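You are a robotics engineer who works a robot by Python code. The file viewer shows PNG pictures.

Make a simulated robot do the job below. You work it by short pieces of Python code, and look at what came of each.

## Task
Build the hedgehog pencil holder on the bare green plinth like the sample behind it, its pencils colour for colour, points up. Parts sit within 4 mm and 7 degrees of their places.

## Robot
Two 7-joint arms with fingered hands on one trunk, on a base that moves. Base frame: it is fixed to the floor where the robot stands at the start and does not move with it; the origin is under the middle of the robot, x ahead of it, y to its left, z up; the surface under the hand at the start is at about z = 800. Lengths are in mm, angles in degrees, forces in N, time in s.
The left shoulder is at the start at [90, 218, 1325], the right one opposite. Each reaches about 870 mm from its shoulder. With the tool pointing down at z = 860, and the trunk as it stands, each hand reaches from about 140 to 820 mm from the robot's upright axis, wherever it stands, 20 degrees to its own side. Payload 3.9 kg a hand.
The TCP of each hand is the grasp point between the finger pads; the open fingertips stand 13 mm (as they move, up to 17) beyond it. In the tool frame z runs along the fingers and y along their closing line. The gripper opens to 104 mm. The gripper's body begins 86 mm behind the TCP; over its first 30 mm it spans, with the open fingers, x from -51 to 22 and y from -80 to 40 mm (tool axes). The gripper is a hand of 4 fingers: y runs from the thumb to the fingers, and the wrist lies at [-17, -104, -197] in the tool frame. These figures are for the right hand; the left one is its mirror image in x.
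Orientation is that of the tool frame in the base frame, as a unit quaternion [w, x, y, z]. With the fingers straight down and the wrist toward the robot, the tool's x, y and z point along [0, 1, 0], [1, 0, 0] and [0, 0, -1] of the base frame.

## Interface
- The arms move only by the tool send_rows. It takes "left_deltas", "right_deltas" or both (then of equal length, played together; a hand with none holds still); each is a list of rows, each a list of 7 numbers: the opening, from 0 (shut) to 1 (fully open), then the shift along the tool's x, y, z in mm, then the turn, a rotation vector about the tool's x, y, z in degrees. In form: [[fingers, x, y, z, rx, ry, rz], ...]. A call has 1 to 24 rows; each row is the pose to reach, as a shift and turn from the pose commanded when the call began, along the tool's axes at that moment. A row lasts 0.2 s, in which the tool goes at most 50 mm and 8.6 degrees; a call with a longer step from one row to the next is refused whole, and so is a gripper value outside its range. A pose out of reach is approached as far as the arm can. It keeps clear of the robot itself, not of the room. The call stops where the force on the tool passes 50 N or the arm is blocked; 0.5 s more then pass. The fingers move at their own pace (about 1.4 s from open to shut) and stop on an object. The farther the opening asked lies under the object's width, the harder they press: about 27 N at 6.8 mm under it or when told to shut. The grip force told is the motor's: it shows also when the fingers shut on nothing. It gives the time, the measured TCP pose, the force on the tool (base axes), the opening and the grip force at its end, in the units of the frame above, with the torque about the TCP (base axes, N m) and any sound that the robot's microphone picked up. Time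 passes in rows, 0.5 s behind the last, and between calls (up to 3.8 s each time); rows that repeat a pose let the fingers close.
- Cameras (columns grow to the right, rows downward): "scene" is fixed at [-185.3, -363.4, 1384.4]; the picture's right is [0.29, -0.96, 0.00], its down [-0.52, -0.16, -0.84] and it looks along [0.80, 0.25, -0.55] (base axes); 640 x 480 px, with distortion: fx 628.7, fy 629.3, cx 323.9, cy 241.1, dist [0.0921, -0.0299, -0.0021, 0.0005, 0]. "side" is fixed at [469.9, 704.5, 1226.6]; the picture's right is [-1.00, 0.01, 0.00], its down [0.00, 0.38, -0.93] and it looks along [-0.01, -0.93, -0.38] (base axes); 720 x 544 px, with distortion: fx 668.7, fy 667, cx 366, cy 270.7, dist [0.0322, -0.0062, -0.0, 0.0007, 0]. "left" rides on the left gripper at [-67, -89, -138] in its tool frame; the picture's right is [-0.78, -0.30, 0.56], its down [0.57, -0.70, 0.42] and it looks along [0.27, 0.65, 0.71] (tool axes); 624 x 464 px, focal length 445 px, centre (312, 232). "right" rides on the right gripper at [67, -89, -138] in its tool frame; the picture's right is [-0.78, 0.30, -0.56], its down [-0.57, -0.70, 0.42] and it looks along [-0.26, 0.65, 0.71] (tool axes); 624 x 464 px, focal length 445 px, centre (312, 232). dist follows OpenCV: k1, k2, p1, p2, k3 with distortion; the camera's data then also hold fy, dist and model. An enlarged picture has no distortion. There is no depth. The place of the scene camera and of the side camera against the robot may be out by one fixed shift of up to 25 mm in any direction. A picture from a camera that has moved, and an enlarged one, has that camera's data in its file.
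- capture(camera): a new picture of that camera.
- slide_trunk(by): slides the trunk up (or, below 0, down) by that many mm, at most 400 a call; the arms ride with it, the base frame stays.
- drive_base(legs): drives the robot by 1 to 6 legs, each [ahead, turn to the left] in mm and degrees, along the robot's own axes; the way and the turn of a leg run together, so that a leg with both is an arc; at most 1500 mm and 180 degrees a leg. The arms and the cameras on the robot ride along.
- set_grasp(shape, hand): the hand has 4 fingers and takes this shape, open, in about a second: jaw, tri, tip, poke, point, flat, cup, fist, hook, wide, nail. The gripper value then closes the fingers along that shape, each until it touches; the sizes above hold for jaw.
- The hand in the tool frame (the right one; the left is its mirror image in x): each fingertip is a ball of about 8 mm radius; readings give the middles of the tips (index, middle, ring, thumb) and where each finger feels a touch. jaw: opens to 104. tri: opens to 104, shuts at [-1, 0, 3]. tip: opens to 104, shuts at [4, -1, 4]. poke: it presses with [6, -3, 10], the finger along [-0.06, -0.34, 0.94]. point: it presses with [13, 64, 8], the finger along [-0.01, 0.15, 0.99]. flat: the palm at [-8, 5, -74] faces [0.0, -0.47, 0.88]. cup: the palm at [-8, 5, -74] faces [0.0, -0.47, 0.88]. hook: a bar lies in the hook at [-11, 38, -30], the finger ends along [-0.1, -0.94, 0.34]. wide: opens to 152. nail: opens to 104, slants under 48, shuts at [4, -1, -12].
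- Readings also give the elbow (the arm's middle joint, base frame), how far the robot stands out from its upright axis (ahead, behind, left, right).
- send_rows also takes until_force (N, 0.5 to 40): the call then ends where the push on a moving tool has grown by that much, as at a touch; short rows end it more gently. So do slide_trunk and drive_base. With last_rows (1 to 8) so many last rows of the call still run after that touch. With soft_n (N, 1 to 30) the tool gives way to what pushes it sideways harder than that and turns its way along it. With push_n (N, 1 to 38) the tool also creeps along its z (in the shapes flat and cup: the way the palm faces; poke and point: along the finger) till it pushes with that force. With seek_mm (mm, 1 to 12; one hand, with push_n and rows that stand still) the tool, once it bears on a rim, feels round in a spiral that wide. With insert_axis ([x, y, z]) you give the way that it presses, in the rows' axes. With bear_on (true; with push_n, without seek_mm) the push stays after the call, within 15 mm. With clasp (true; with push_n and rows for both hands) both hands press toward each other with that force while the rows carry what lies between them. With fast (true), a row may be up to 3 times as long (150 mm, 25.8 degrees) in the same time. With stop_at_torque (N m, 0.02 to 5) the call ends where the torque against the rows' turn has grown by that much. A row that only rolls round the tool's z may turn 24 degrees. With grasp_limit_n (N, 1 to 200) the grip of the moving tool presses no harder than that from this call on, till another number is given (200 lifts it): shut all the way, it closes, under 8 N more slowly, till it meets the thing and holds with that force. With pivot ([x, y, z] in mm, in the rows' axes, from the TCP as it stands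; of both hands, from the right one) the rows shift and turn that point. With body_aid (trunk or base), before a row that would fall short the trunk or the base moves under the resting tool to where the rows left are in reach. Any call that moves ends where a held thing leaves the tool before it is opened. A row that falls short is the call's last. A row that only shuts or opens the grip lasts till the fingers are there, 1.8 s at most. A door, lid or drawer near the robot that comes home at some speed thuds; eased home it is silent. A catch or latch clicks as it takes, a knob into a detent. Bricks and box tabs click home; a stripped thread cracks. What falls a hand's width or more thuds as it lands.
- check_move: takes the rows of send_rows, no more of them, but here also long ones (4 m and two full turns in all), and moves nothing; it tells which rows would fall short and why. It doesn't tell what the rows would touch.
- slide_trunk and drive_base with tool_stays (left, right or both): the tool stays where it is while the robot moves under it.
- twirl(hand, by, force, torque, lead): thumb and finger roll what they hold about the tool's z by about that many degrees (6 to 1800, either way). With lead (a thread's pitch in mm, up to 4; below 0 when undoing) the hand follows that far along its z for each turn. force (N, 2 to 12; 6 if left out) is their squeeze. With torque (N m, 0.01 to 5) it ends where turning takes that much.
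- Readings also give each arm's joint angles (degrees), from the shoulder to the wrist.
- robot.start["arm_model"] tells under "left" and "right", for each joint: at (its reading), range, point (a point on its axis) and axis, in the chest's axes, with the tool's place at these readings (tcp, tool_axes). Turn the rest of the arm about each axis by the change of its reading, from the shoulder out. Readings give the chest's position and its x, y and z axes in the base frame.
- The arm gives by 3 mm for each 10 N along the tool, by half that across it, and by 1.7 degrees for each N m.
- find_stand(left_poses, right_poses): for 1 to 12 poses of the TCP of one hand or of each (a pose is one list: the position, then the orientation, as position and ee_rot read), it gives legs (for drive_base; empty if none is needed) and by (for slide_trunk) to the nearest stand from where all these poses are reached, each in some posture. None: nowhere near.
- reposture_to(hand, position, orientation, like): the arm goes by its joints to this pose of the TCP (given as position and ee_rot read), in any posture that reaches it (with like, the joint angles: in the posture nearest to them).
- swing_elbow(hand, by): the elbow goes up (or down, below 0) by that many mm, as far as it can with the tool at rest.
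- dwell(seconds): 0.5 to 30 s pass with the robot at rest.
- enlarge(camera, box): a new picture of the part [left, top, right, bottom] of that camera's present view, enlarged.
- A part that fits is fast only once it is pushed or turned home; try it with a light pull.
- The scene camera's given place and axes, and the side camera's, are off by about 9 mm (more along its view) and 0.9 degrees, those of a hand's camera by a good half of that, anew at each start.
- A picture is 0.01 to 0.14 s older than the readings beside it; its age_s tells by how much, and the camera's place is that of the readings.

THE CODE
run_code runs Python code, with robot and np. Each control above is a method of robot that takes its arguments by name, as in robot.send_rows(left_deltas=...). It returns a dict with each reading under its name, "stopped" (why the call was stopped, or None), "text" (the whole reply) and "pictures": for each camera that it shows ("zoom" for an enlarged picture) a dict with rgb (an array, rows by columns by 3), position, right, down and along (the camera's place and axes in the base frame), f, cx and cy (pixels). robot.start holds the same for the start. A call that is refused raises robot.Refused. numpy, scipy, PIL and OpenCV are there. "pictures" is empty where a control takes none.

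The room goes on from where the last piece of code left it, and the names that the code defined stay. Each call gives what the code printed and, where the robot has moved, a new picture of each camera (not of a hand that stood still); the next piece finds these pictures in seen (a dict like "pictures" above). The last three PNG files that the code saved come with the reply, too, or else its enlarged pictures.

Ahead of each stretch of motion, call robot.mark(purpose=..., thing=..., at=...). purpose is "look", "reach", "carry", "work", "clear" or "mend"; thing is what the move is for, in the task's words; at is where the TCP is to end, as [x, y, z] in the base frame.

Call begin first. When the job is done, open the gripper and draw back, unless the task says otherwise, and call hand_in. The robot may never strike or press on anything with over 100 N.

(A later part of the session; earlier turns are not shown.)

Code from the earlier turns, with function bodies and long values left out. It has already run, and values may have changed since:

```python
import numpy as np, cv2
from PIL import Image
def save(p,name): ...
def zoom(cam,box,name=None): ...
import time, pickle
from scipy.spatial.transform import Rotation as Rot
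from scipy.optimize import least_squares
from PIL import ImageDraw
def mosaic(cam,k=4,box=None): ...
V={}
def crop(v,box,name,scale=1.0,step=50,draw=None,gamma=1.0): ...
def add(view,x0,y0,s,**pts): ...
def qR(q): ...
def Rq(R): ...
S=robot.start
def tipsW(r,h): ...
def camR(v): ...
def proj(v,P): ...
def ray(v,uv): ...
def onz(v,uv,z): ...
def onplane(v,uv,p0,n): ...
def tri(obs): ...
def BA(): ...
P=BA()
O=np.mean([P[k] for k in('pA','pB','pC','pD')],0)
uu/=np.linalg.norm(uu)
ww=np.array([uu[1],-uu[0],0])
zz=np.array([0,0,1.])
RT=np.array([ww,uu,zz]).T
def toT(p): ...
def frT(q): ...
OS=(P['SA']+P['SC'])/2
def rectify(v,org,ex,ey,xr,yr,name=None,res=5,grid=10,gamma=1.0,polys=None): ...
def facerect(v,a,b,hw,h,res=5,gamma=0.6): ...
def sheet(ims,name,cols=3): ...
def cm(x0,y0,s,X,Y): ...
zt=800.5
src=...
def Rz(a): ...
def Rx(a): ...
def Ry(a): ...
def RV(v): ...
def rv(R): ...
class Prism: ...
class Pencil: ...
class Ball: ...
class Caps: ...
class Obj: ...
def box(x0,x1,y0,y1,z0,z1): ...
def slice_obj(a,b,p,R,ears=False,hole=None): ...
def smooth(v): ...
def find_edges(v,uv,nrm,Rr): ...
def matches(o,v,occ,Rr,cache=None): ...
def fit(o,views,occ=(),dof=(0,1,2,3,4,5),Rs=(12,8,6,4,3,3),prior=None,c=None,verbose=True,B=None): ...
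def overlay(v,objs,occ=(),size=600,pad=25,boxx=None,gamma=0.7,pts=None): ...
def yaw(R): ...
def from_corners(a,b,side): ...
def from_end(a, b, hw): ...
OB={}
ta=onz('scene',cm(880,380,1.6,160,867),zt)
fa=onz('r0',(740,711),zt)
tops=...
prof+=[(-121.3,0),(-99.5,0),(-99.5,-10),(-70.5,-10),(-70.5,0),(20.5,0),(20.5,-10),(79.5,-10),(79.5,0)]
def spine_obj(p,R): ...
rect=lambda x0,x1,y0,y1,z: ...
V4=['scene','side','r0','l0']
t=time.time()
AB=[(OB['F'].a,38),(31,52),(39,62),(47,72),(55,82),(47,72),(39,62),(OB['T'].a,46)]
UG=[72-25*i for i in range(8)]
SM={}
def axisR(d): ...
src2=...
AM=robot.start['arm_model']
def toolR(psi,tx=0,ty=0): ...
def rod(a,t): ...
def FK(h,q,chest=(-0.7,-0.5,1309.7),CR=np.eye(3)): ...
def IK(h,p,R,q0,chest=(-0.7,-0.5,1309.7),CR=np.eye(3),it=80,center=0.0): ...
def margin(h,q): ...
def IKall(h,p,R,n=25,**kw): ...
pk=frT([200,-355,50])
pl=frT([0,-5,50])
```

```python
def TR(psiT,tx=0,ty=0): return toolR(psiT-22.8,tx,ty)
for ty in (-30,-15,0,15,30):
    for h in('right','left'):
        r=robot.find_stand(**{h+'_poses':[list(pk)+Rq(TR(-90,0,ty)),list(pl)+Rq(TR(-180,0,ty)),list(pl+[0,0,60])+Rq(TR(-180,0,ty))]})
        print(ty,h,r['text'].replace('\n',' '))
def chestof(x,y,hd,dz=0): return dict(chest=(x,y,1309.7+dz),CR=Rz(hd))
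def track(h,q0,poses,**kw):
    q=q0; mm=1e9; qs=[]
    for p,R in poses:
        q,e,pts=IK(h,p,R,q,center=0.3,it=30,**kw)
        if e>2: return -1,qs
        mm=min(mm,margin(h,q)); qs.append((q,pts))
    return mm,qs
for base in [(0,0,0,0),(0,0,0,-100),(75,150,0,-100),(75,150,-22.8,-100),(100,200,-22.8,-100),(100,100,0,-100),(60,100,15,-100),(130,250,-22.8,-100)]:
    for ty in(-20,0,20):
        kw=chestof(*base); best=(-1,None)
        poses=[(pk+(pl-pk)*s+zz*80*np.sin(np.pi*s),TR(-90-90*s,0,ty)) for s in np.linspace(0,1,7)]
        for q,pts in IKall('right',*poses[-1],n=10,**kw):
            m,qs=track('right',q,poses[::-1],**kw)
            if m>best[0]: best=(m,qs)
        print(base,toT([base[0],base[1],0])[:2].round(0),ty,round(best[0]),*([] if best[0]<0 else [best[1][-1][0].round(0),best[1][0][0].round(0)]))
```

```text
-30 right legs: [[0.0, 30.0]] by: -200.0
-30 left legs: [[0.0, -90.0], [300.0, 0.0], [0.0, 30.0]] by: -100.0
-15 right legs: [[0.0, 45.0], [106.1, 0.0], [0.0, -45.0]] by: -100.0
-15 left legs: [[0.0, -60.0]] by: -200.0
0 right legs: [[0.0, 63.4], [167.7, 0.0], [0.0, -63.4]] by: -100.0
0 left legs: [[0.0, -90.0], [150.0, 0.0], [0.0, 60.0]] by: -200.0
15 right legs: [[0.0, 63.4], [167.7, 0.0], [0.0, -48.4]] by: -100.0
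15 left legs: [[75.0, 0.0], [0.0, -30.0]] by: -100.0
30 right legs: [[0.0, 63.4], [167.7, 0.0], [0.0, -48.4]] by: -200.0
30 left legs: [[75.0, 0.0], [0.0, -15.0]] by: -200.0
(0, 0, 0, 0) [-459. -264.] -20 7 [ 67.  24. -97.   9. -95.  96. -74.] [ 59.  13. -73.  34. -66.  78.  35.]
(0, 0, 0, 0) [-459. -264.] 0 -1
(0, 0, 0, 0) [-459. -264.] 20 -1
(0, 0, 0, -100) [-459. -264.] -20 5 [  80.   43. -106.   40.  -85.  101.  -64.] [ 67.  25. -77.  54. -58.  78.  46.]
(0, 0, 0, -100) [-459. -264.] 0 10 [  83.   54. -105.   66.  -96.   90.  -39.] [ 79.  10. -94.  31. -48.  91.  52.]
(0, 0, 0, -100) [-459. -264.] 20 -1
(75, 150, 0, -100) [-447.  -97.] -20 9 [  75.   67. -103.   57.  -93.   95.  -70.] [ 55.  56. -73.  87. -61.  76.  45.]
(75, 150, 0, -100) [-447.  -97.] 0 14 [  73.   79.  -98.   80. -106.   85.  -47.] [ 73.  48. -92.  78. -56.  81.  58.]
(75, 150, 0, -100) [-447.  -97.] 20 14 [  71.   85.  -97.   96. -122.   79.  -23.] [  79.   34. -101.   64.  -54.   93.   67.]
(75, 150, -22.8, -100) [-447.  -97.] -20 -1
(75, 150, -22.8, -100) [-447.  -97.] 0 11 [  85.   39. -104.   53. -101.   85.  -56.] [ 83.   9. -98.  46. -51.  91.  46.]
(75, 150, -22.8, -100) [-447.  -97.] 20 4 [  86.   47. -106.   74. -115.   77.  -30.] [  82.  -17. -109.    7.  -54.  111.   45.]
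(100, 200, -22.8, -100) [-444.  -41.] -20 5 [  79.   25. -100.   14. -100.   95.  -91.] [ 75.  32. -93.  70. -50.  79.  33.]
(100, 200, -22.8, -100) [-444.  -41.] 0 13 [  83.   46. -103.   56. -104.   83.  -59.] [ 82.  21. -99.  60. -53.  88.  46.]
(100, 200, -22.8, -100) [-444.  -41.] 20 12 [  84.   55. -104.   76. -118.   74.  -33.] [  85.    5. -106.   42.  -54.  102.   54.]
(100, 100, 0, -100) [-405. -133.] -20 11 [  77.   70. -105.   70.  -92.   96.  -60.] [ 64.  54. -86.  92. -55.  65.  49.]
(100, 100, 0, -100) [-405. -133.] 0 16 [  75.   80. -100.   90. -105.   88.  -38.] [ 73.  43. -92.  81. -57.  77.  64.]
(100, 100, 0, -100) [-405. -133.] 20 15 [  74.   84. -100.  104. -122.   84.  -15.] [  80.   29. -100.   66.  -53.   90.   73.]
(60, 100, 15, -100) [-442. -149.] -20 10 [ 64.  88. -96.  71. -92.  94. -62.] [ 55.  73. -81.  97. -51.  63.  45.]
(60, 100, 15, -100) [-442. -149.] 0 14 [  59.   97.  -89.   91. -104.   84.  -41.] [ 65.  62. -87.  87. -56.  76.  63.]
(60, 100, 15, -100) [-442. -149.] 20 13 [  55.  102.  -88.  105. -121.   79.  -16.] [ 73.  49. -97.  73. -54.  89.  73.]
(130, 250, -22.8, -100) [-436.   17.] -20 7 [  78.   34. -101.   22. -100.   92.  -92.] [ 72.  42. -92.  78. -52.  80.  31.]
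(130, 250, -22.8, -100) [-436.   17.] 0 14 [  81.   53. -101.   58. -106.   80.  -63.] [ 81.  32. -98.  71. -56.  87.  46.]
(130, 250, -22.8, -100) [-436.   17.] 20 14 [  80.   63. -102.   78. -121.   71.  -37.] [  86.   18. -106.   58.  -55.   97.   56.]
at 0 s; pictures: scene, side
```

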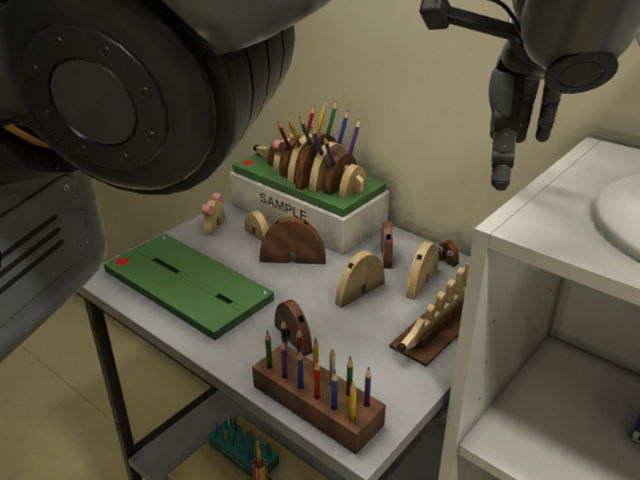

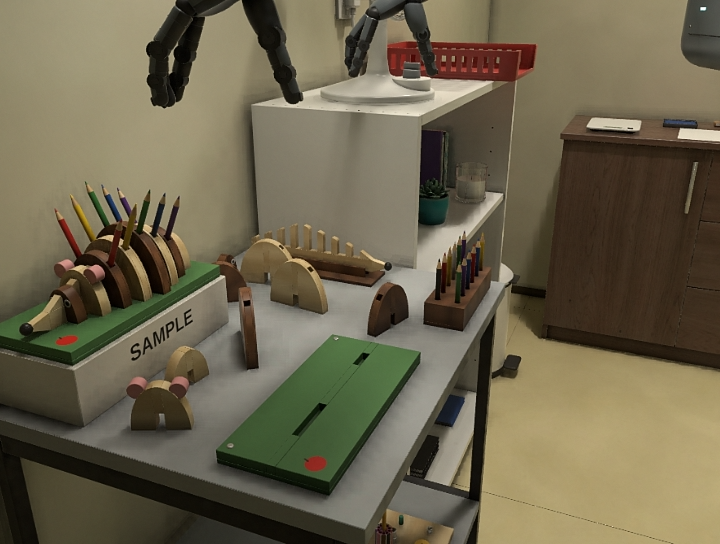

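```python
LAST=dict(robot.start)
CMD={h:(np.array(S[h+'_position']),qR(S[h+'_ee_rot'])) for h in('left','right')}
def rel(p0,R0,p,R,g): return [float(g)]+list(map(float,R0.T@(np.asarray(p)-p0)))+list(map(float,rv(R0.T@R)))
def emu(h,poses,base=(0,0,0,0),start=None):
    p0,R0=start or CMD[h]; B=Rz(base[2]); t=np.array([base[0],base[1],base[3]])
    rows=[rel(p0,R0,B.T@(np.asarray(p)-t),B.T@R,0.3) for p,R in poses]
    return robot.check_move(**{h+'_deltas':rows})
def spine_path(ty):
    return [(frT([120,-300,260]),TR(-30,0,ty/2)),(frT([190,-320,200]),TR(-70,0,ty)),(pk+zz*60,TR(-90,0,ty)),(pk,TR(-90,0,ty)),(pk+zz*110,TR(-90,0,ty)),((pk+pl)/2+zz*120,TR(-135,0,ty)),(pl+zz*80,TR(-180,0,ty)),(pl,TR(-180,0,ty))]
r=emu('right',spine_path(0),(75,150,0,-100)); print({k:v for k,v in r.items() if k!='pictures'})
for base in [(0,0,0,-100),(0,0,15,-100),(75,150,0,0),(75,150,0,-100),(100,100,15,-100),(75,150,15,-100)]:
    for ty in(-20,0):
        print(base,ty,emu('right',spine_path(ty),base)['text'][:330].replace('\n',' | '))
```

```text
{'stopped': None, 'text': 'right hand would fall short: row 1, 4, 5, 6, 7, 8 (row 1: joint 2, 4 at its end (1 is at the shoulder); short by 38.0 mm and 31.0 degrees; another posture of the arm reaches the last pose; with body_aid the robot looks for a place from which the rows are in reach)\nright fingertips at the last pose, as now bent (base frame): [[388.0, -77.0, 962.0], [396.0, -55.0, 961.0], [406.0, -33.0, 965.0], [502.0, -112.0, 964.0]]', 'right hand would fall short': 'row 1, 4, 5, 6, 7, 8 (row 1: joint 2, 4 at its end (1 is at the shoulder); short by 38.0 mm and 31.0 degrees; another posture of the arm reaches the last pose; with body_aid the robot looks for a place from which the rows are in reach)', 'right fingertips at the last pose,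 as now bent (base frame)': [[388.0, -77.0, 962.0], [396.0, -55.0, 961.0], [406.0, -33.0, 965.0], [502.0, -112.0, 964.0]]}
(0, 0, 0, -100) -20 right hand would fall short: row 2, 3, 4, 5, 6, 7, 8 (row 2: joint 1, 2 at its end (1 is at the shoulder); short by 77.0 mm and 34.0 degrees; the last pose is in reach with the trunk moved by 50.0 mm; with body_aid the robot looks for a place from which the rows are in reach) | right fingertips at the last pose, as now bent (base 
(0, 0, 0, -100) 0 right hand would fall short: row 2, 3, 4, 5, 6, 7, 8 (row 2: joint 1, 2 at its end (1 is at the shoulder); short by 43.0 mm and 18.0 degrees; the last pose is in reach with the trunk moved by 50.0 mm; with body_aid the robot looks for a place from which the rows are in reach) | right fingertips at the last pose, as now bent (base 
(0, 0, 15, -100) -20 right hand would fall short: row 1, 3, 4, 5, 6, 7, 8 (row 1: joint 2, 4 at its end (1 is at the shoulder); short by 47.0 mm and 52.0 degrees; another posture of the arm reaches the last pose; with body_aid the robot looks for a place from which the rows are in reach) | right fingertips at the last pose, as now bent (base frame): [
(0, 0, 15, -100) 0 right hand would fall short: row 1, 2, 4, 5, 6, 7, 8 (row 1: joint 2, 4 at its end (1 is at the shoulder); short by 47.0 mm and 51.0 degrees; another posture of the arm reaches the last pose; with body_aid the robot looks for a place from which the rows are in reach) | right fingertips at the last pose, as now bent (base frame): [
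(75, 150, 0, 0) -20 every row is in reach | right fingertips at the last pose, as now bent (base frame): [[388.0, -75.0, 858.0], [396.0, -54.0, 865.0], [405.0, -35.0, 877.0], [502.0, -111.0, 864.0]]
(75, 150, 0, 0) 0 right hand would fall short: row 6, 7 (row 6: joint 6, 7 at its end (1 is at the shoulder); short by 114.0 mm and 26.0 degrees; another posture of the arm reaches the last pose; with body_aid the robot looks for a place from which the rows are in reach) | right fingertips at the last pose, as now bent (base frame): [[388.0, -77.0,
(75, 150, 0, -100) -20 right hand would fall short: row 3, 4, 5, 6, 7, 8 (row 3: joint 1, 2 at its end (1 is at the shoulder); short by 82.0 mm and 17.0 degrees; another posture of the arm reaches the last pose; with body_aid the robot looks for a place from which the rows are in reach) | right fingertips at the last pose, as now bent (base frame): [[38
(75, 150, 0, -100) 0 right hand would fall short: row 1, 4, 5, 6, 7, 8 (row 1: joint 2, 4 at its end (1 is at the shoulder); short by 38.0 mm and 31.0 degrees; another posture of the arm reaches the last pose; with body_aid the robot looks for a place from which the rows are in reach) | right fingertips at the last pose, as now bent (base frame): [[38
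(100, 100, 15, -100) -20 right hand would fall short: row 1, 2, 4, 6, 7, 8 (row 1: joint 2, 4 at its end (1 is at the shoulder); short by 149.0 mm and 61.0 degrees; another posture of the arm reaches the last pose; with body_aid the robot looks for a place from which the rows are in reach) | right fingertips at the last pose, as now bent (base frame): [[3
(100, 100, 15, -100) 0 right hand would fall short: row 1, 2, 3, 6, 7, 8 (row 1: joint 2, 4 at its end (1 is at the shoulder); short by 147.0 mm and 60.0 degrees; another posture of the arm reaches the last pose; with body_aid the robot looks for a place from which the rows are in reach) | right fingertips at the last pose, as now bent (base frame): [[3
(75, 150, 15, -100) -20 right hand would fall short: row 1, 2, 4, 7, 8 (row 1: joint 2, 4 at its end (1 is at the shoulder); short by 166.0 mm and 59.0 degrees; another posture of the arm reaches the last pose; with body_aid the robot looks for a place from which the rows are in reach) | right fingertips at the last pose, as now bent (base frame): [[356.
(75, 150, 15, -100) 0 right hand would fall short: row 1, 2, 6, 7, 8 (row 1: joint 2, 4 at its end (1 is at the shoulder); short by 164.0 mm and 58.0 degrees; another posture of the arm reaches the last pose; with body_aid the robot looks for a place from which the rows are in reach) | right fingertips at the last pose, as now bent (base frame): [[355.
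at 0 s; pictures: scene, side
```

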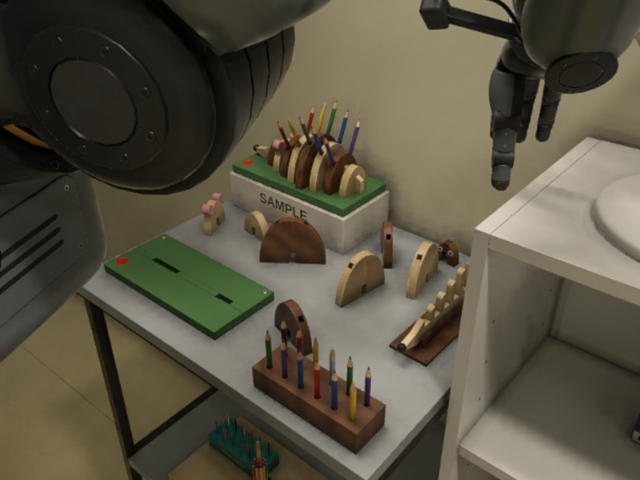

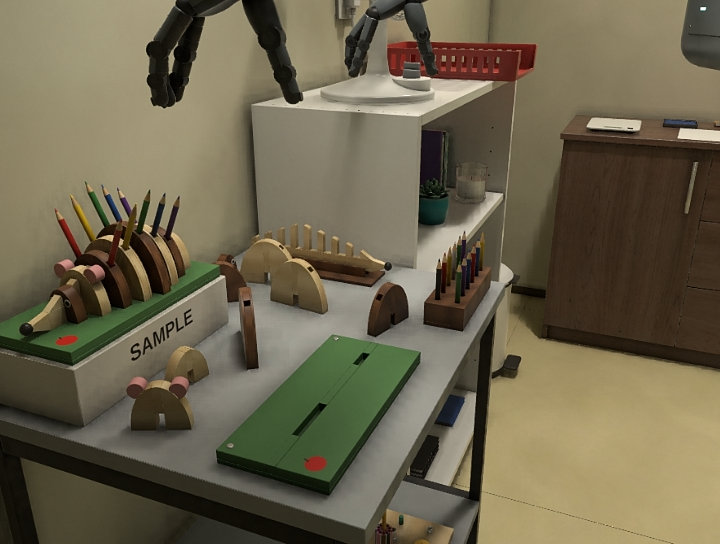

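```python
crop('l0',[0,1400,1500,1856],'a.png',1.0,100,gamma=0.6)
crop('side',[900,0,1800,1100],'b.png',0.9,100,gamma=0.7)
crop('r0',[900,0,2496,1300],'c.png',0.6,100,gamma=0.7)
```

```text
at 0 s; pictures: a.png, b.png, c.png
```

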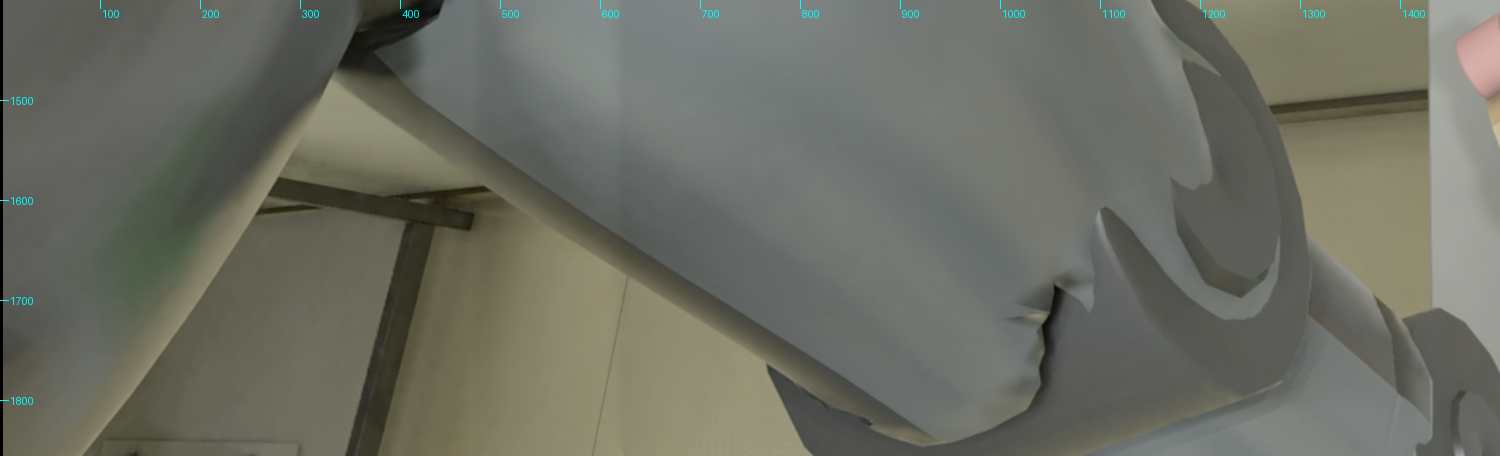

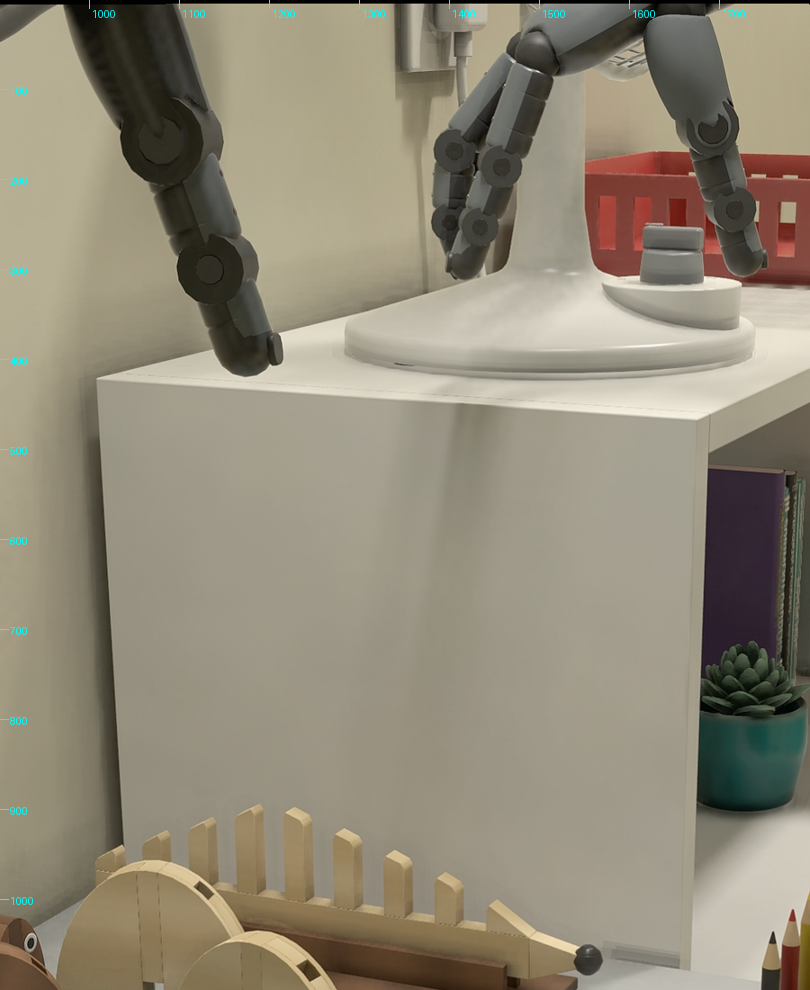

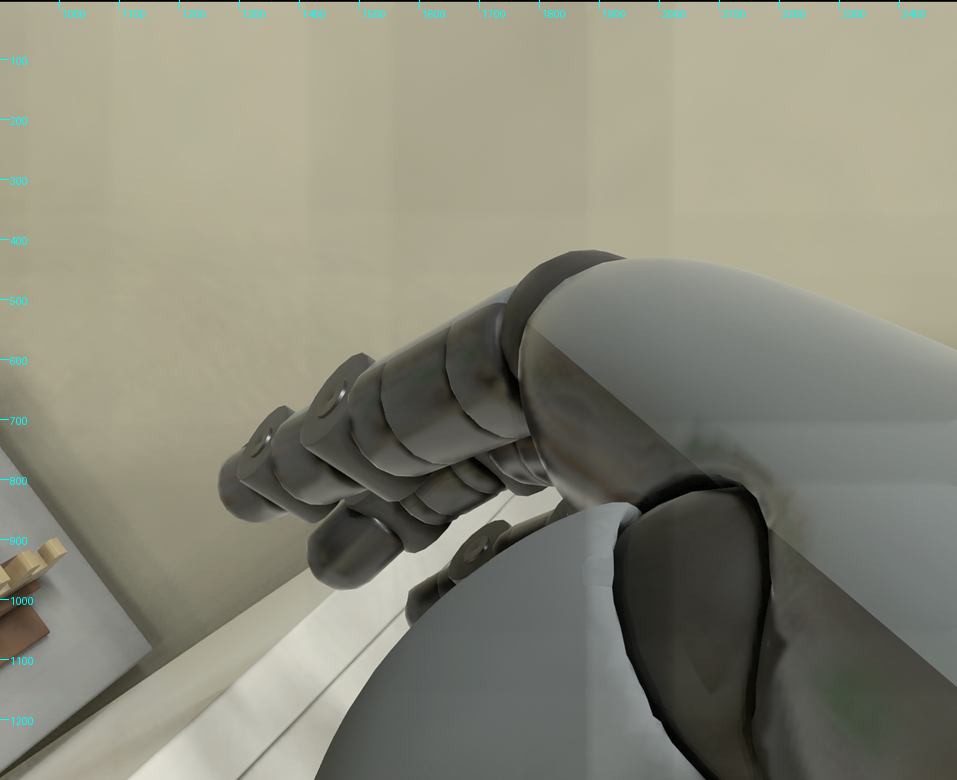

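```python
for uv in [(1280,1522),(1425,1509),(480,1593)]: print(toT(onz('l0',uv,0)))
print('rack foot',toT(onz('l0',(470,1628),0)))
a=toT(onz('side',(2060,1181),0)); b=toT(onz('side',(2160,1195),0)); print(a,b)
print('corner',toT(onplane('side',(1953,100),frT([0,a[1]-15,0]),uu)))
pL,RL=CMD['left']; pR,RR_=CMD['right']
sheet([rectify('side',pR+RR_[:,0]*12,-RR_[:,1],-RR_[:,2],(-90,90),(-20,125),res=5,gamma=0.6),rectify('side',pL+RL[:,0]*0,-RL[:,1],-RL[:,2],(-90,90),(-20,125),res=5,gamma=0.5)],'a.png',2)
```

```text
[ 354.52  728.79 -815.98]
[ 353.83  593.56 -815.98]
[ 360.78 1797.23 -815.98]
rack foot [ 323.99 1800.36 -815.98]
[  158.29 -2209.88  -815.98] [   49.17 -2215.44  -815.98]
corner [  365.49 -2224.88   313.84]
at 0 s; pictures: a.png
```

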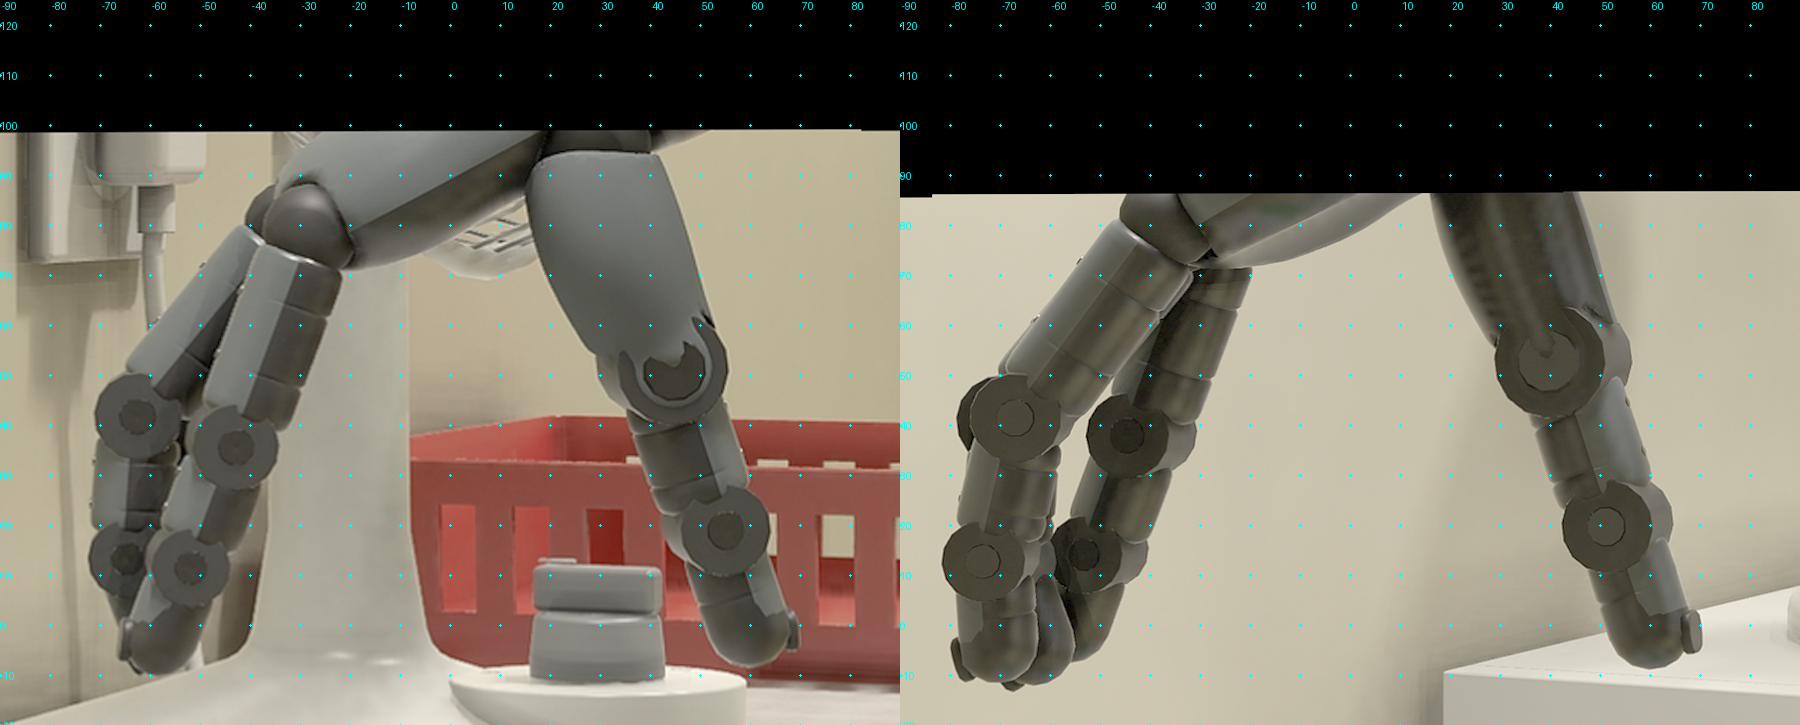

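```python
def KP():
    K={}
    K['S_pick']=(pk,TR(-90,0,-15)); K['S_place']=(pl,TR(-180,0,-15)); K['S_hov']=(pl+zz*90,TR(-180,0,-15))
    for k,ps in [('E',114),('T',-8),('G',36.5),('L1',82),('L2',99),('D1',-15.5),('D2',-50.7)]:
        K[k]=(OB[k].p+zz*(OB[k].b-6),TR(ps))
    K['F']=(OB['F'].p+zz*14,TR(84,0,-30)); K['F_pl']=(frT([0,72,14]),TR(0,0,-30))
    K['E_pl']=(frT([0,47,55]),TR(90)); K['T_pl']=(frT([0,-103,48]),TR(90)); K['G_hov']=(frT([0,-28,160]),TR(90))
    K['n0']=(frT([-72,-250,55]),TR(0)); K['n5']=(frT([-72,-380,120]),TR(0))
    K['pn']=(frT([-45,22,110]),TR(0,24)); K['pf']=(frT([45,22,110]),TR(0,-24))
    return K
K=KP()
print((K['pn'][1][:,2])@RT,(K['F'][1][:,2])@RT)
def reach(K,base,h='right'):
    B=Rz(base[2]); t=np.array([base[0],base[1],base[3]]); bad=[]
    for n,(p,R) in K.items():
        r=robot.find_stand(**{h+'_poses':[list(map(float,B.T@(p-t)))+list(map(float,Rq(B.T@R)))]})
        if r['legs'] or r['by']: bad.append(n+('(%d)'%r['by'] if not r['legs'] else ''))
    return bad
t=time.time()
for base in [(0,0,25,-100),(0,0,35,-50),(0,0,35,-100),(0,0,45,-100),(85,180,0,-50),(85,180,10,-50),(85,180,10,0)]:
    print(base,reach(K,base),round(time.time()-t))
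```

```text
[-0.41 -0.   -0.91] [ 0.5  -0.05 -0.87]
(0, 0, 25, -100) ['E', 'T(-100)', 'L2', 'D2(-100)', 'F_pl', 'n0(100)', 'n5'] 11
(0, 0, 35, -50) ['E', 'L2', 'F(-100)', 'F_pl(-100)', 'n5(100)'] 21
(0, 0, 35, -100) ['E', 'L2(-100)', 'F_pl(-100)', 'n0(100)', 'n5'] 30
(0, 0, 45, -100) ['E', 'L2(-100)', 'n0(100)', 'n5'] 40
(85, 180, 0, -50) ['S_pick', 'E', 'L2', 'D2(-100)', 'F'] 50
(85, 180, 10, -50) ['S_pick(-100)', 'E', 'L2', 'F'] 59
(85, 180, 10, 0) ['S_pick(-200)', 'E', 'L2', 'D2(-100)', 'F'] 69
at 0 s; pictures: scene, side
```

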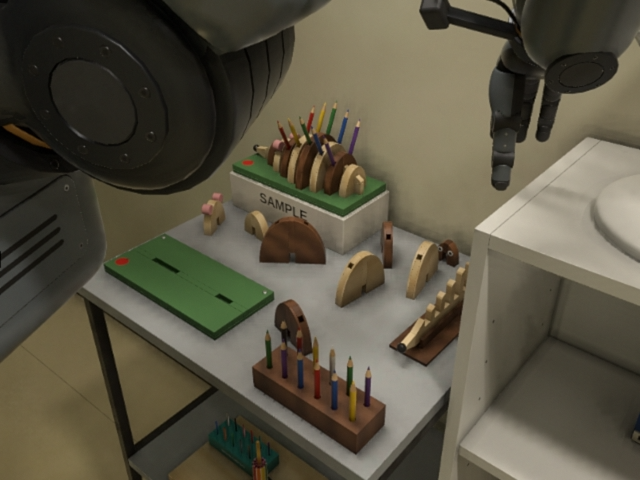

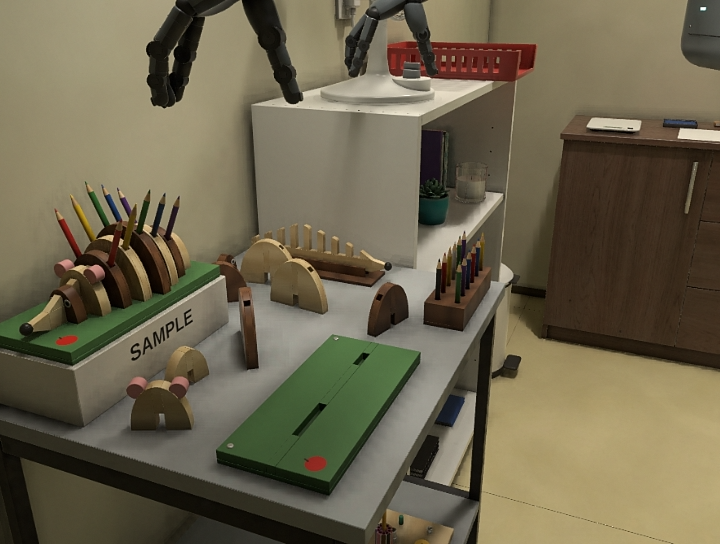

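```python
def KP2():
    K={}
    K['S_pick']=(pk,TR(-90,0,0)); K['S_place']=(pl,TR(-180,0,0)); K['S_hov']=(pl+zz*90,TR(-180,0,0))
    for k,ps in [('E',-66),('T',-8),('G',36.5),('L1',-98),('L2',-81),('D1',-15.5),('D2',-50.7)]:
        K[k]=(OB[k].p+zz*(OB[k].b-6),TR(ps))
    K['Ea']=(OB['E'].p+zz*46,TR(114)); K['L1a']=(OB['L1'].p+zz*66,TR(82))
    K['Fa']=(OB['F'].p+zz*14,TR(84,0,-30)); K['Fa_pl']=(frT([0,72,14]),TR(0,0,-30))
    K['Fb']=(OB['F'].p+zz*17,TR(-93,0,20)); K['Fb_pl']=(frT([0,72,17]),TR(-180,0,20))
    K['E_pl']=(frT([0,47,55]),TR(-90)); K['T_pl']=(frT([0,-103,48]),TR(-90)); K['G_hov']=(frT([0,-28,160]),TR(-90))
    K['Ea_pl']=(frT([0,47,55]),TR(90)); K['Ta_pl']=(frT([0,-103,48]),TR(90))
    K['n0']=(frT([-72,-250,55]),TR(0)); K['n5']=(frT([-72,-380,120]),TR(0))
    K['pn']=(frT([-45,22,110]),TR(0,-24)); K['pf']=(frT([45,22,110]),TR(0,24))
    return K
K=KP2()
for base in [(0,0,45,-150),(57,82,45,-100),(57,82,45,-150),(57,82,30,-150),(80,130,30,-150),(80,130,45,-150),(57,82,55,-150)]:
    print(base,toT([base[0],base[1],0])[:2].round(0),reach(K,base))
```

```text
(0, 0, 45, -150) [-459. -264.] ['E', 'D1(100)', 'Ea', 'Fb_pl', 'n0', 'n5(-200)']
(57, 82, 45, -100) [-438. -167.] ['D1(100)', 'n0(100)']
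(57, 82, 45, -150) [-438. -167.] ['D1', 'n0']
(57, 82, 30, -150) [-438. -167.] ['E', 'D1(100)', 'Fb_pl(-100)', 'n0', 'n5']
(80, 130, 30, -150) [-435. -113.] ['D1(100)', 'n0']
(80, 130, 45, -150) [-435. -113.] ['D1', 'n0', 'pn(100)']
(57, 82, 55, -150) [-438. -167.] ['D1', 'n0', 'pn(100)']
at 0 s; pictures: scene, side
```

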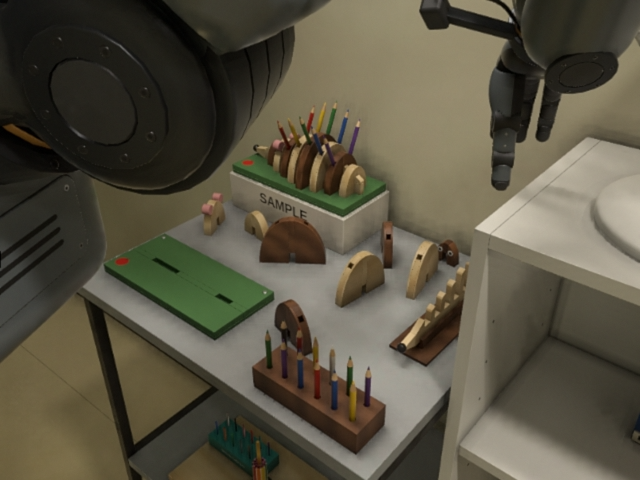

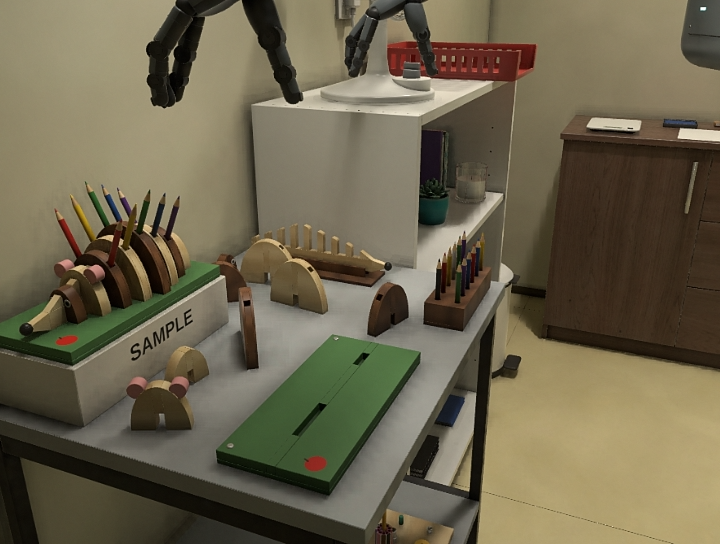

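```python
src3=r'''
from scipy.spatial.transform import Slerp
from scipy.ndimage import gaussian_filter1d
GR={'left':1.0,'right':1.0}; LOG=[]
def pose(h='right',r=None):
    r=r or LAST; return np.array(r[h+'_position'],float),qR(r[h+'_ee_rot'])
def note(r,sync=(),show='right'):
    global LAST
    LAST={**LAST,**{k:v for k,v in r.items() if k!='pictures'}}; LOG.append({k:v for k,v in r.items() if k!='pictures'})
    for h in sync: CMD[h]=pose(h)
    if show:
        h=show; p,R=pose(h)
        print('t',r.get('t'),'stop:',r.get('stopped'),'| T',toT(p).round(1),'F',(np.array(LAST[h+'_wrist_force'])@RT).round(1),'open',LAST[h+'_opening'],'grip',LAST[h+'_gripper_force'],'q',np.round(LAST[h+'_joint angles']),'elbT',toT(LAST[h+'_elbow']).round(0))
        for k in r:
            if k not in STD and k!='pictures': print('   ',k,':',r[k])
STD=set(robot.start.keys())
def dense(p0,R0,g0,wps,blend=25.):
    # wps: (p,R,g[,v]) ; returns dense path with speed caps; corners are rounded
    Ps=[p0];Qs=[Rot.from_matrix(R0).as_quat()];G=[g0];Vv=[wps[0][3] if len(wps[0])>3 else 44.]; pp,Rp,gp=p0,R0,g0
    for w in wps:
        p,R,g=np.asarray(w[0],float),w[1],w[2]; v=w[3] if len(w)>3 else 44.
        L=max(np.linalg.norm(p-pp),np.linalg.norm(rv(Rp.T@R))*5.5,abs(g-gp)*30,1.0); n=max(2,int(L*2))
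        t=np.arange(1,n+1)/n; sl=Slerp([0,1],Rot.from_matrix([Rp,R]))(t).as_quat()
        for i in range(n):
            q=sl[i] if sl[i]@Qs[-1]>0 else -sl[i]
            Ps.append(pp+(p-pp)*t[i]); Qs.append(q); G.append(gp+(g-gp)*t[i]); Vv.append(v)
        pp,Rp,gp=p,R,g
    X=np.c_[np.array(Ps),np.array(Qs),G]; n=len(X)
    if blend>0 and len(wps)>1:
        Y=X.copy(); idx=np.arange(n); cs=np.r_[np.zeros((1,8)),np.cumsum(X,0)]
        for _ in range(2):
            hw=np.minimum(int(blend*1.4),(np.minimum(idx,n-1-idx)*0.25).astype(int))
            Y=(cs[idx+hw+1]-cs[idx-hw])/(2*hw+1)[:,None]; cs=np.r_[np.zeros((1,8)),np.cumsum(Y,0)]
        X=Y
    return X[:,:3],Rot.from_quat(X[:,3:7]),X[:,7],np.array(Vv)
def plan(h,wps,blend=25.,start=None,wmax=8.0,v0=14.,v1=6.):
    p0,R0=start or pose(h); Ps,Rs,G,Vv=dense(p0,R0,GR[h],wps,blend)
    dp=np.linalg.norm(np.diff(Ps,axis=0),axis=1); da=np.degrees((Rs[:-1].inv()*Rs[1:]).magnitude())
    e=np.maximum(np.maximum(dp,da*44/wmax),np.abs(np.diff(G))*30)+1e-9; v=np.minimum(Vv[1:],48.).astype(float); acc=13.
    v[0]=min(v[0],v0); v[-1]=min(v[-1],v1)
    for i in range(1,len(v)): v[i]=min(v[i],np.sqrt(v[i-1]**2+2*acc*e[i]))
    for i in range(len(v)-2,-1,-1): v[i]=min(v[i],np.sqrt(v[i+1]**2+2*acc*e[i]))
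    tt=np.r_[0,np.cumsum(e/v)]; n=max(1,int(np.ceil(tt[-1]-0.05))); out=[]
    for t in np.arange(1,n+1)/n*tt[-1]:
        k=np.interp(t,tt,np.arange(len(tt))); i=min(int(k),len(tt)-2); f=k-i
        out.append((Ps[i]*(1-f)+Ps[i+1]*f,Rs[i].as_matrix()@RV(f*rv(Rs[i].as_matrix().T@Rs[i+1].as_matrix())),float(np.clip(G[i]*(1-f)+G[i+1]*f,0,1))))
    return out
def torows(h,pts):
    pm,Rm=pose(h); pc,Rc=CMD[h]
    return [[round(g,4)]+[round(float(x),3) for x in Rc.T@(p-pm)]+[round(float(x),3) for x in rv(Rm.T@R)] for p,R,g in pts]
def check(h,pts):
    if len(pts)>24: pts=pts[1::2]+([pts[-1]] if len(pts)%2 else [])
    r=robot.check_move(**{h+'_deltas':torows(h,pts)}); return r['text'].split('\n')[0]
def send(h,pts,show=True,**kw):
    allrows=pts
    while allrows:
        chunk,allrows=allrows[:24],allrows[24:]
        rows=torows(h,chunk); r=robot.send_rows(**{h+'_deltas':rows},**kw); GR[h]=rows[-1][0]
        pc,Rc=CMD[h]; CMD[h]=(pc+Rc@np.array(rows[-1][1:4]),Rc@RV(rows[-1][4:7]))
        note(r,sync=(h,) if (r['stopped'] or 'push_n' in kw or 'soft_n' in kw) else (),show=h if show else None)
        pm,Rm=pose(h)
        if np.linalg.norm(rv(Rm.T@CMD[h][1]))>1.5: CMD[h]=(pm,Rm)
        if show: print('   err',((pm-chunk[-1][0])@RT).round(2),(rv(Rm@chunk[-1][1].T)@RT).round(2))
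        if r['stopped']: break
    return r
def mark(purpose,thing,at): robot.mark(purpose=purpose,thing=thing,at=[round(float(x),1) for x in at])
XC={}
for h,k in(('left','l0'),('right','r0')):
    p,R=pose(h,robot.start); XC[h]=(R.T@(V[k]['p0']-p),R.T@V[k]['R0'])
def handcam(h,p,R,k=1,X=None):
    X=X or XC[h]; return dict(p=p+R@X[0],R=R@X[1],f=445.1*k,cx=312.5*k-0.5,cy=232.5*k-0.5)
'''
open('lib3.py','w').write(src3); exec(src3)
BASE=np.array([53.3,83.7,0]); B45=Rz(45)
for ps,tx in [(-42,0),(-30,0),(-20,0),(-20,-10),(-10,-10),(-20,-20)]:
    pw,Rw=frT([-330,200,150]),TR(ps,tx); c=handcam('left',pw,Rw)
    print(ps,tx,toT(c['p']).round(0),proj(c,[frT([0,130,0]),frT([0,-130,0]),frT([0,-28,130]),frT([-60,-315,50])]).round(0).tolist())
```

```text
-42 0 [-442.  211.  289.] [[195.0, 222.0], [284.0, 44.0], [170.0, 32.0], [353.0, -111.0]]
-30 0 [-442.  187.  289.] [[231.0, 173.0], [347.0, -4.0], [228.0, -28.0], [451.0, -179.0]]
-20 0 [-438.  168.  289.] [[266.0, 136.0], [409.0, -43.0], [284.0, -77.0], [556.0, -242.0]]
-20 -10 [-460.  176.  271.] [[301.0, 178.0], [445.0, 16.0], [326.0, -15.0], [583.0, -157.0]]
-10 -10 [-453.  154.  271.] [[339.0, 146.0], [516.0, -20.0], [386.0, -60.0], [714.0, -225.0]]
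-20 -20 [-478.  183.  250.] [[334.0, 219.0], [480.0, 70.0], [363.0, 40.0], [613.0, -87.0]]
at 0 s; pictures: none, as the robot has not moved
```

```python
pw,Rw=frT([-315,200,150]),TR(-20,-38); c=handcam('left',pw,Rw)
print(toT(c['p']).round(0),proj(c,[frT([0,130,0]),frT([0,-130,0]),frT([0,-28,130]),frT([-60,-315,50])]).round(0).tolist())
pr=B45.T@(pw-BASE)+[0,0,100]; Rr=B45.T@Rw
print(pr,'wrist',pr+Rr@[17,-104,-197])
pts=plan('left',[(pr,Rr,1.0)]); print(len(pts),check('left',pts))
q=np.array(S['left_joint angles'])
for p,R,g in pts:
    q,e,P7=IK('left',p,R,q)
print(q.round(0),e,P7[3].round(0))
```

```text
[-486.  191.  204.] [[393.0, 301.0], [556.0, 161.0], [430.0, 126.0], [694.0, 13.0]]
[ 387.19   21.05 1065.98] wrist [ 396.38  224.8  1157.19]
14 every row is in reach
[ 106.   68. -131.  116. -134.  -40. -145.] 0.20035894753828865 [ 288.  404. 1430.]
at 0 s; pictures: scene, side
```

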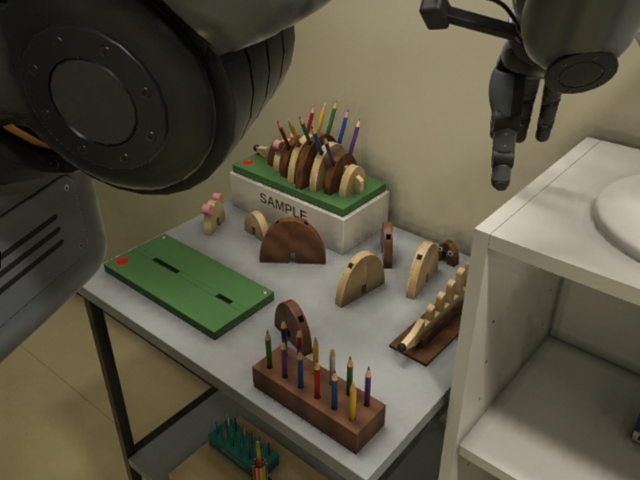

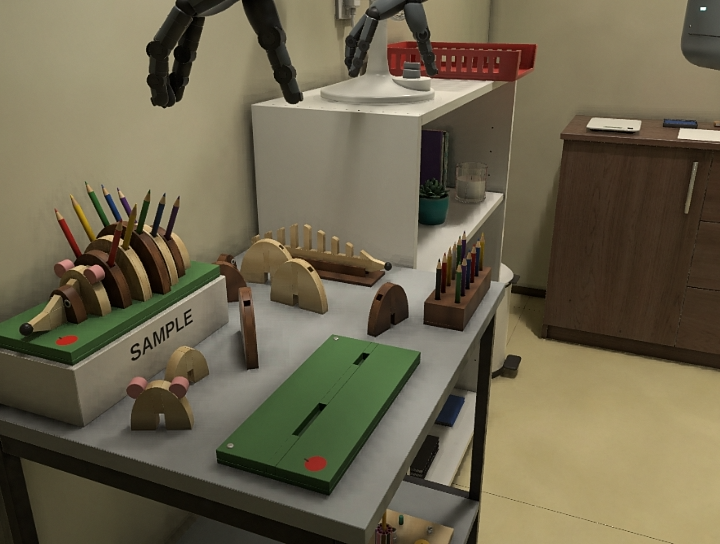

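```python
mark('clear','left arm, out of the way of the plinth',pr)
r=send('left',pts)
print(r['text'])
mark('reach','spine',frT([78,107,202]))
r=robot.drive_base(legs=[[0,70],[100,-25]]); note(r,sync=('left','right'))
print(r['robot x, y, heading'],r['stands out'])
if not r['stopped']:
    r=robot.slide_trunk(by=-100); note(r,sync=('left','right')); print(r['text'])
```

```text
t 4.2 stop: None | T [-109.8  -94.4  249.9] F [-0.2  0.3 -0.1] open 103.5 grip 0.1 q [  97.   73. -120.  119. -146.  -34. -137.] elbT [-373.  235.  590.]
    left joints allow a turn about the tool's z of : [70.0, -40.0]
   err [-0.04  0.36 -0.08] [ 0.13 -0.2  -0.06]
t: 4.2
left_position: [387.3, 21.4, 1065.9]
left_ee_rot: [0.325, 0.945, 0.017, 0.008]
left_wrist_force: [-0.1, 0.4, -0.1]
left_wrist_torque: [-0.04, -0.02, -0.01]
left_opening: 103.5
left_gripper_force: 0.1
left_shape: jaw
left_fingertips: [[-11.6, 59.0, 2.7], [11.9, 59.6, 3.8], [34.7, 60.3, -0.6], [0.0, -59.3, 1.1]]
left_joint angles: [97.0, 73.4, -119.6, 118.8, -145.5, -34.5, -136.9]
left_elbow: [272.9, 427.3, 1406.3]
right_position: [447.3, -374.4, 1118.0]
right_ee_rot: [0.0, 0.707, 0.707, 0.0]
right_wrist_force: [-1.3, 0.2, -0.5]
right_wrist_torque: [0.01, 0.03, 0.01]
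right_opening: 103.7
right_gripper_force: 0.1
right_shape: jaw
right_fingertips: [[11.8, 58.9, 2.7], [-11.4, 59.6, 4.4], [-35.7, 60.2, -0.1], [0.3, -60.2, 0.8]]
right_joint angles: [6.4, 146.5, -41.5, 137.6, 28.9, -3.0, 101.4]
right_elbow: [74.1, -398.7, 1539.7]
left joints allow a turn about the tool's z of: [70.0, -40.0]
trunk travel left (down, up): [-763.0, 177.0]
robot x, y, heading: [-0.2, 1.6, 0.1]
stands out: [524.0, 235.0, 510.0, 477.0]
chest position: [0.9, -0.2, 1308.8]
chest axes: [[1.0, 0.0, 0.0], [0.0, 1.0, -0.0001], [0.0, 0.0001, 1.0]]
t 9.5 stop: None | T [ 70.5 107.8 301.4] F [-0.3  0.1  0.2] open 103.7 grip 0.0 q [  6. 146. -42. 138.  29.  -3. 101.] elbT [ -47. -246.  726.]
[50.4, 77.1, 45.1] [524.0, 239.0, 510.0, 477.0]
t 11.3 stop: None | T [ 69.4 107.5 202.8] F [ 0.4 -0.6  0.1] open 103.7 grip 0.0 q [  6. 146. -42. 138.  29.  -3. 101.] elbT [ -45. -249.  626.]
t: 11.3
left_position: [308.2, 375.0, 966.9]
left_ee_rot: [0.298, 0.865, 0.382, 0.132]
left_wrist_force: [-0.6, -0.5, -0.8]
left_wrist_torque: [-0.04, -0.03, 0.0]
left_opening: 103.5
left_gripper_force: 0.0
left_shape: jaw
left_fingertips: [[-11.6, 59.0, 2.7], [11.9, 59.6, 3.8], [34.7, 60.3, -0.6], [0.0, -59.3, 1.1]]
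left_joint angles: [96.7, 73.3, -119.5, 118.5, -145.7, -34.6, -136.7]
left_elbow: [-60.5, 577.8, 1305.9]
right_position: [630.7, 138.1, 1018.8]
right_ee_rot: [0.0, 0.38, 0.925, 0.001]
right_wrist_force: [0.1, -0.7, 0.1]
right_wrist_torque: [0.01, 0.0, -0.02]
right_opening: 103.7
right_gripper_force: 0.0
right_shape: jaw
right_fingertips: [[11.8, 58.9, 2.7], [-11.4, 59.6, 4.4], [-35.7, 60.2, -0.1], [0.3, -60.2, 0.8]]
right_joint angles: [6.5, 146.4, -41.6, 137.7, 28.8, -3.1, 101.3]
right_elbow: [387.6, -146.1, 1441.7]
trunk travel left (down, up): [-662.0, 278.0]
robot x, y, heading: [50.4, 77.0, 45.1]
stands out: [523.0, 239.0, 510.0, 477.0]
chest position: [50.5, 83.0, 1210.8]
chest axes: [[0.7027, 0.7115, 0.0003], [-0.7115, 0.7027, -0.0002], [-0.0003, -0.0001, 1.0]]
at 11 s; pictures: scene, right, left, side
```

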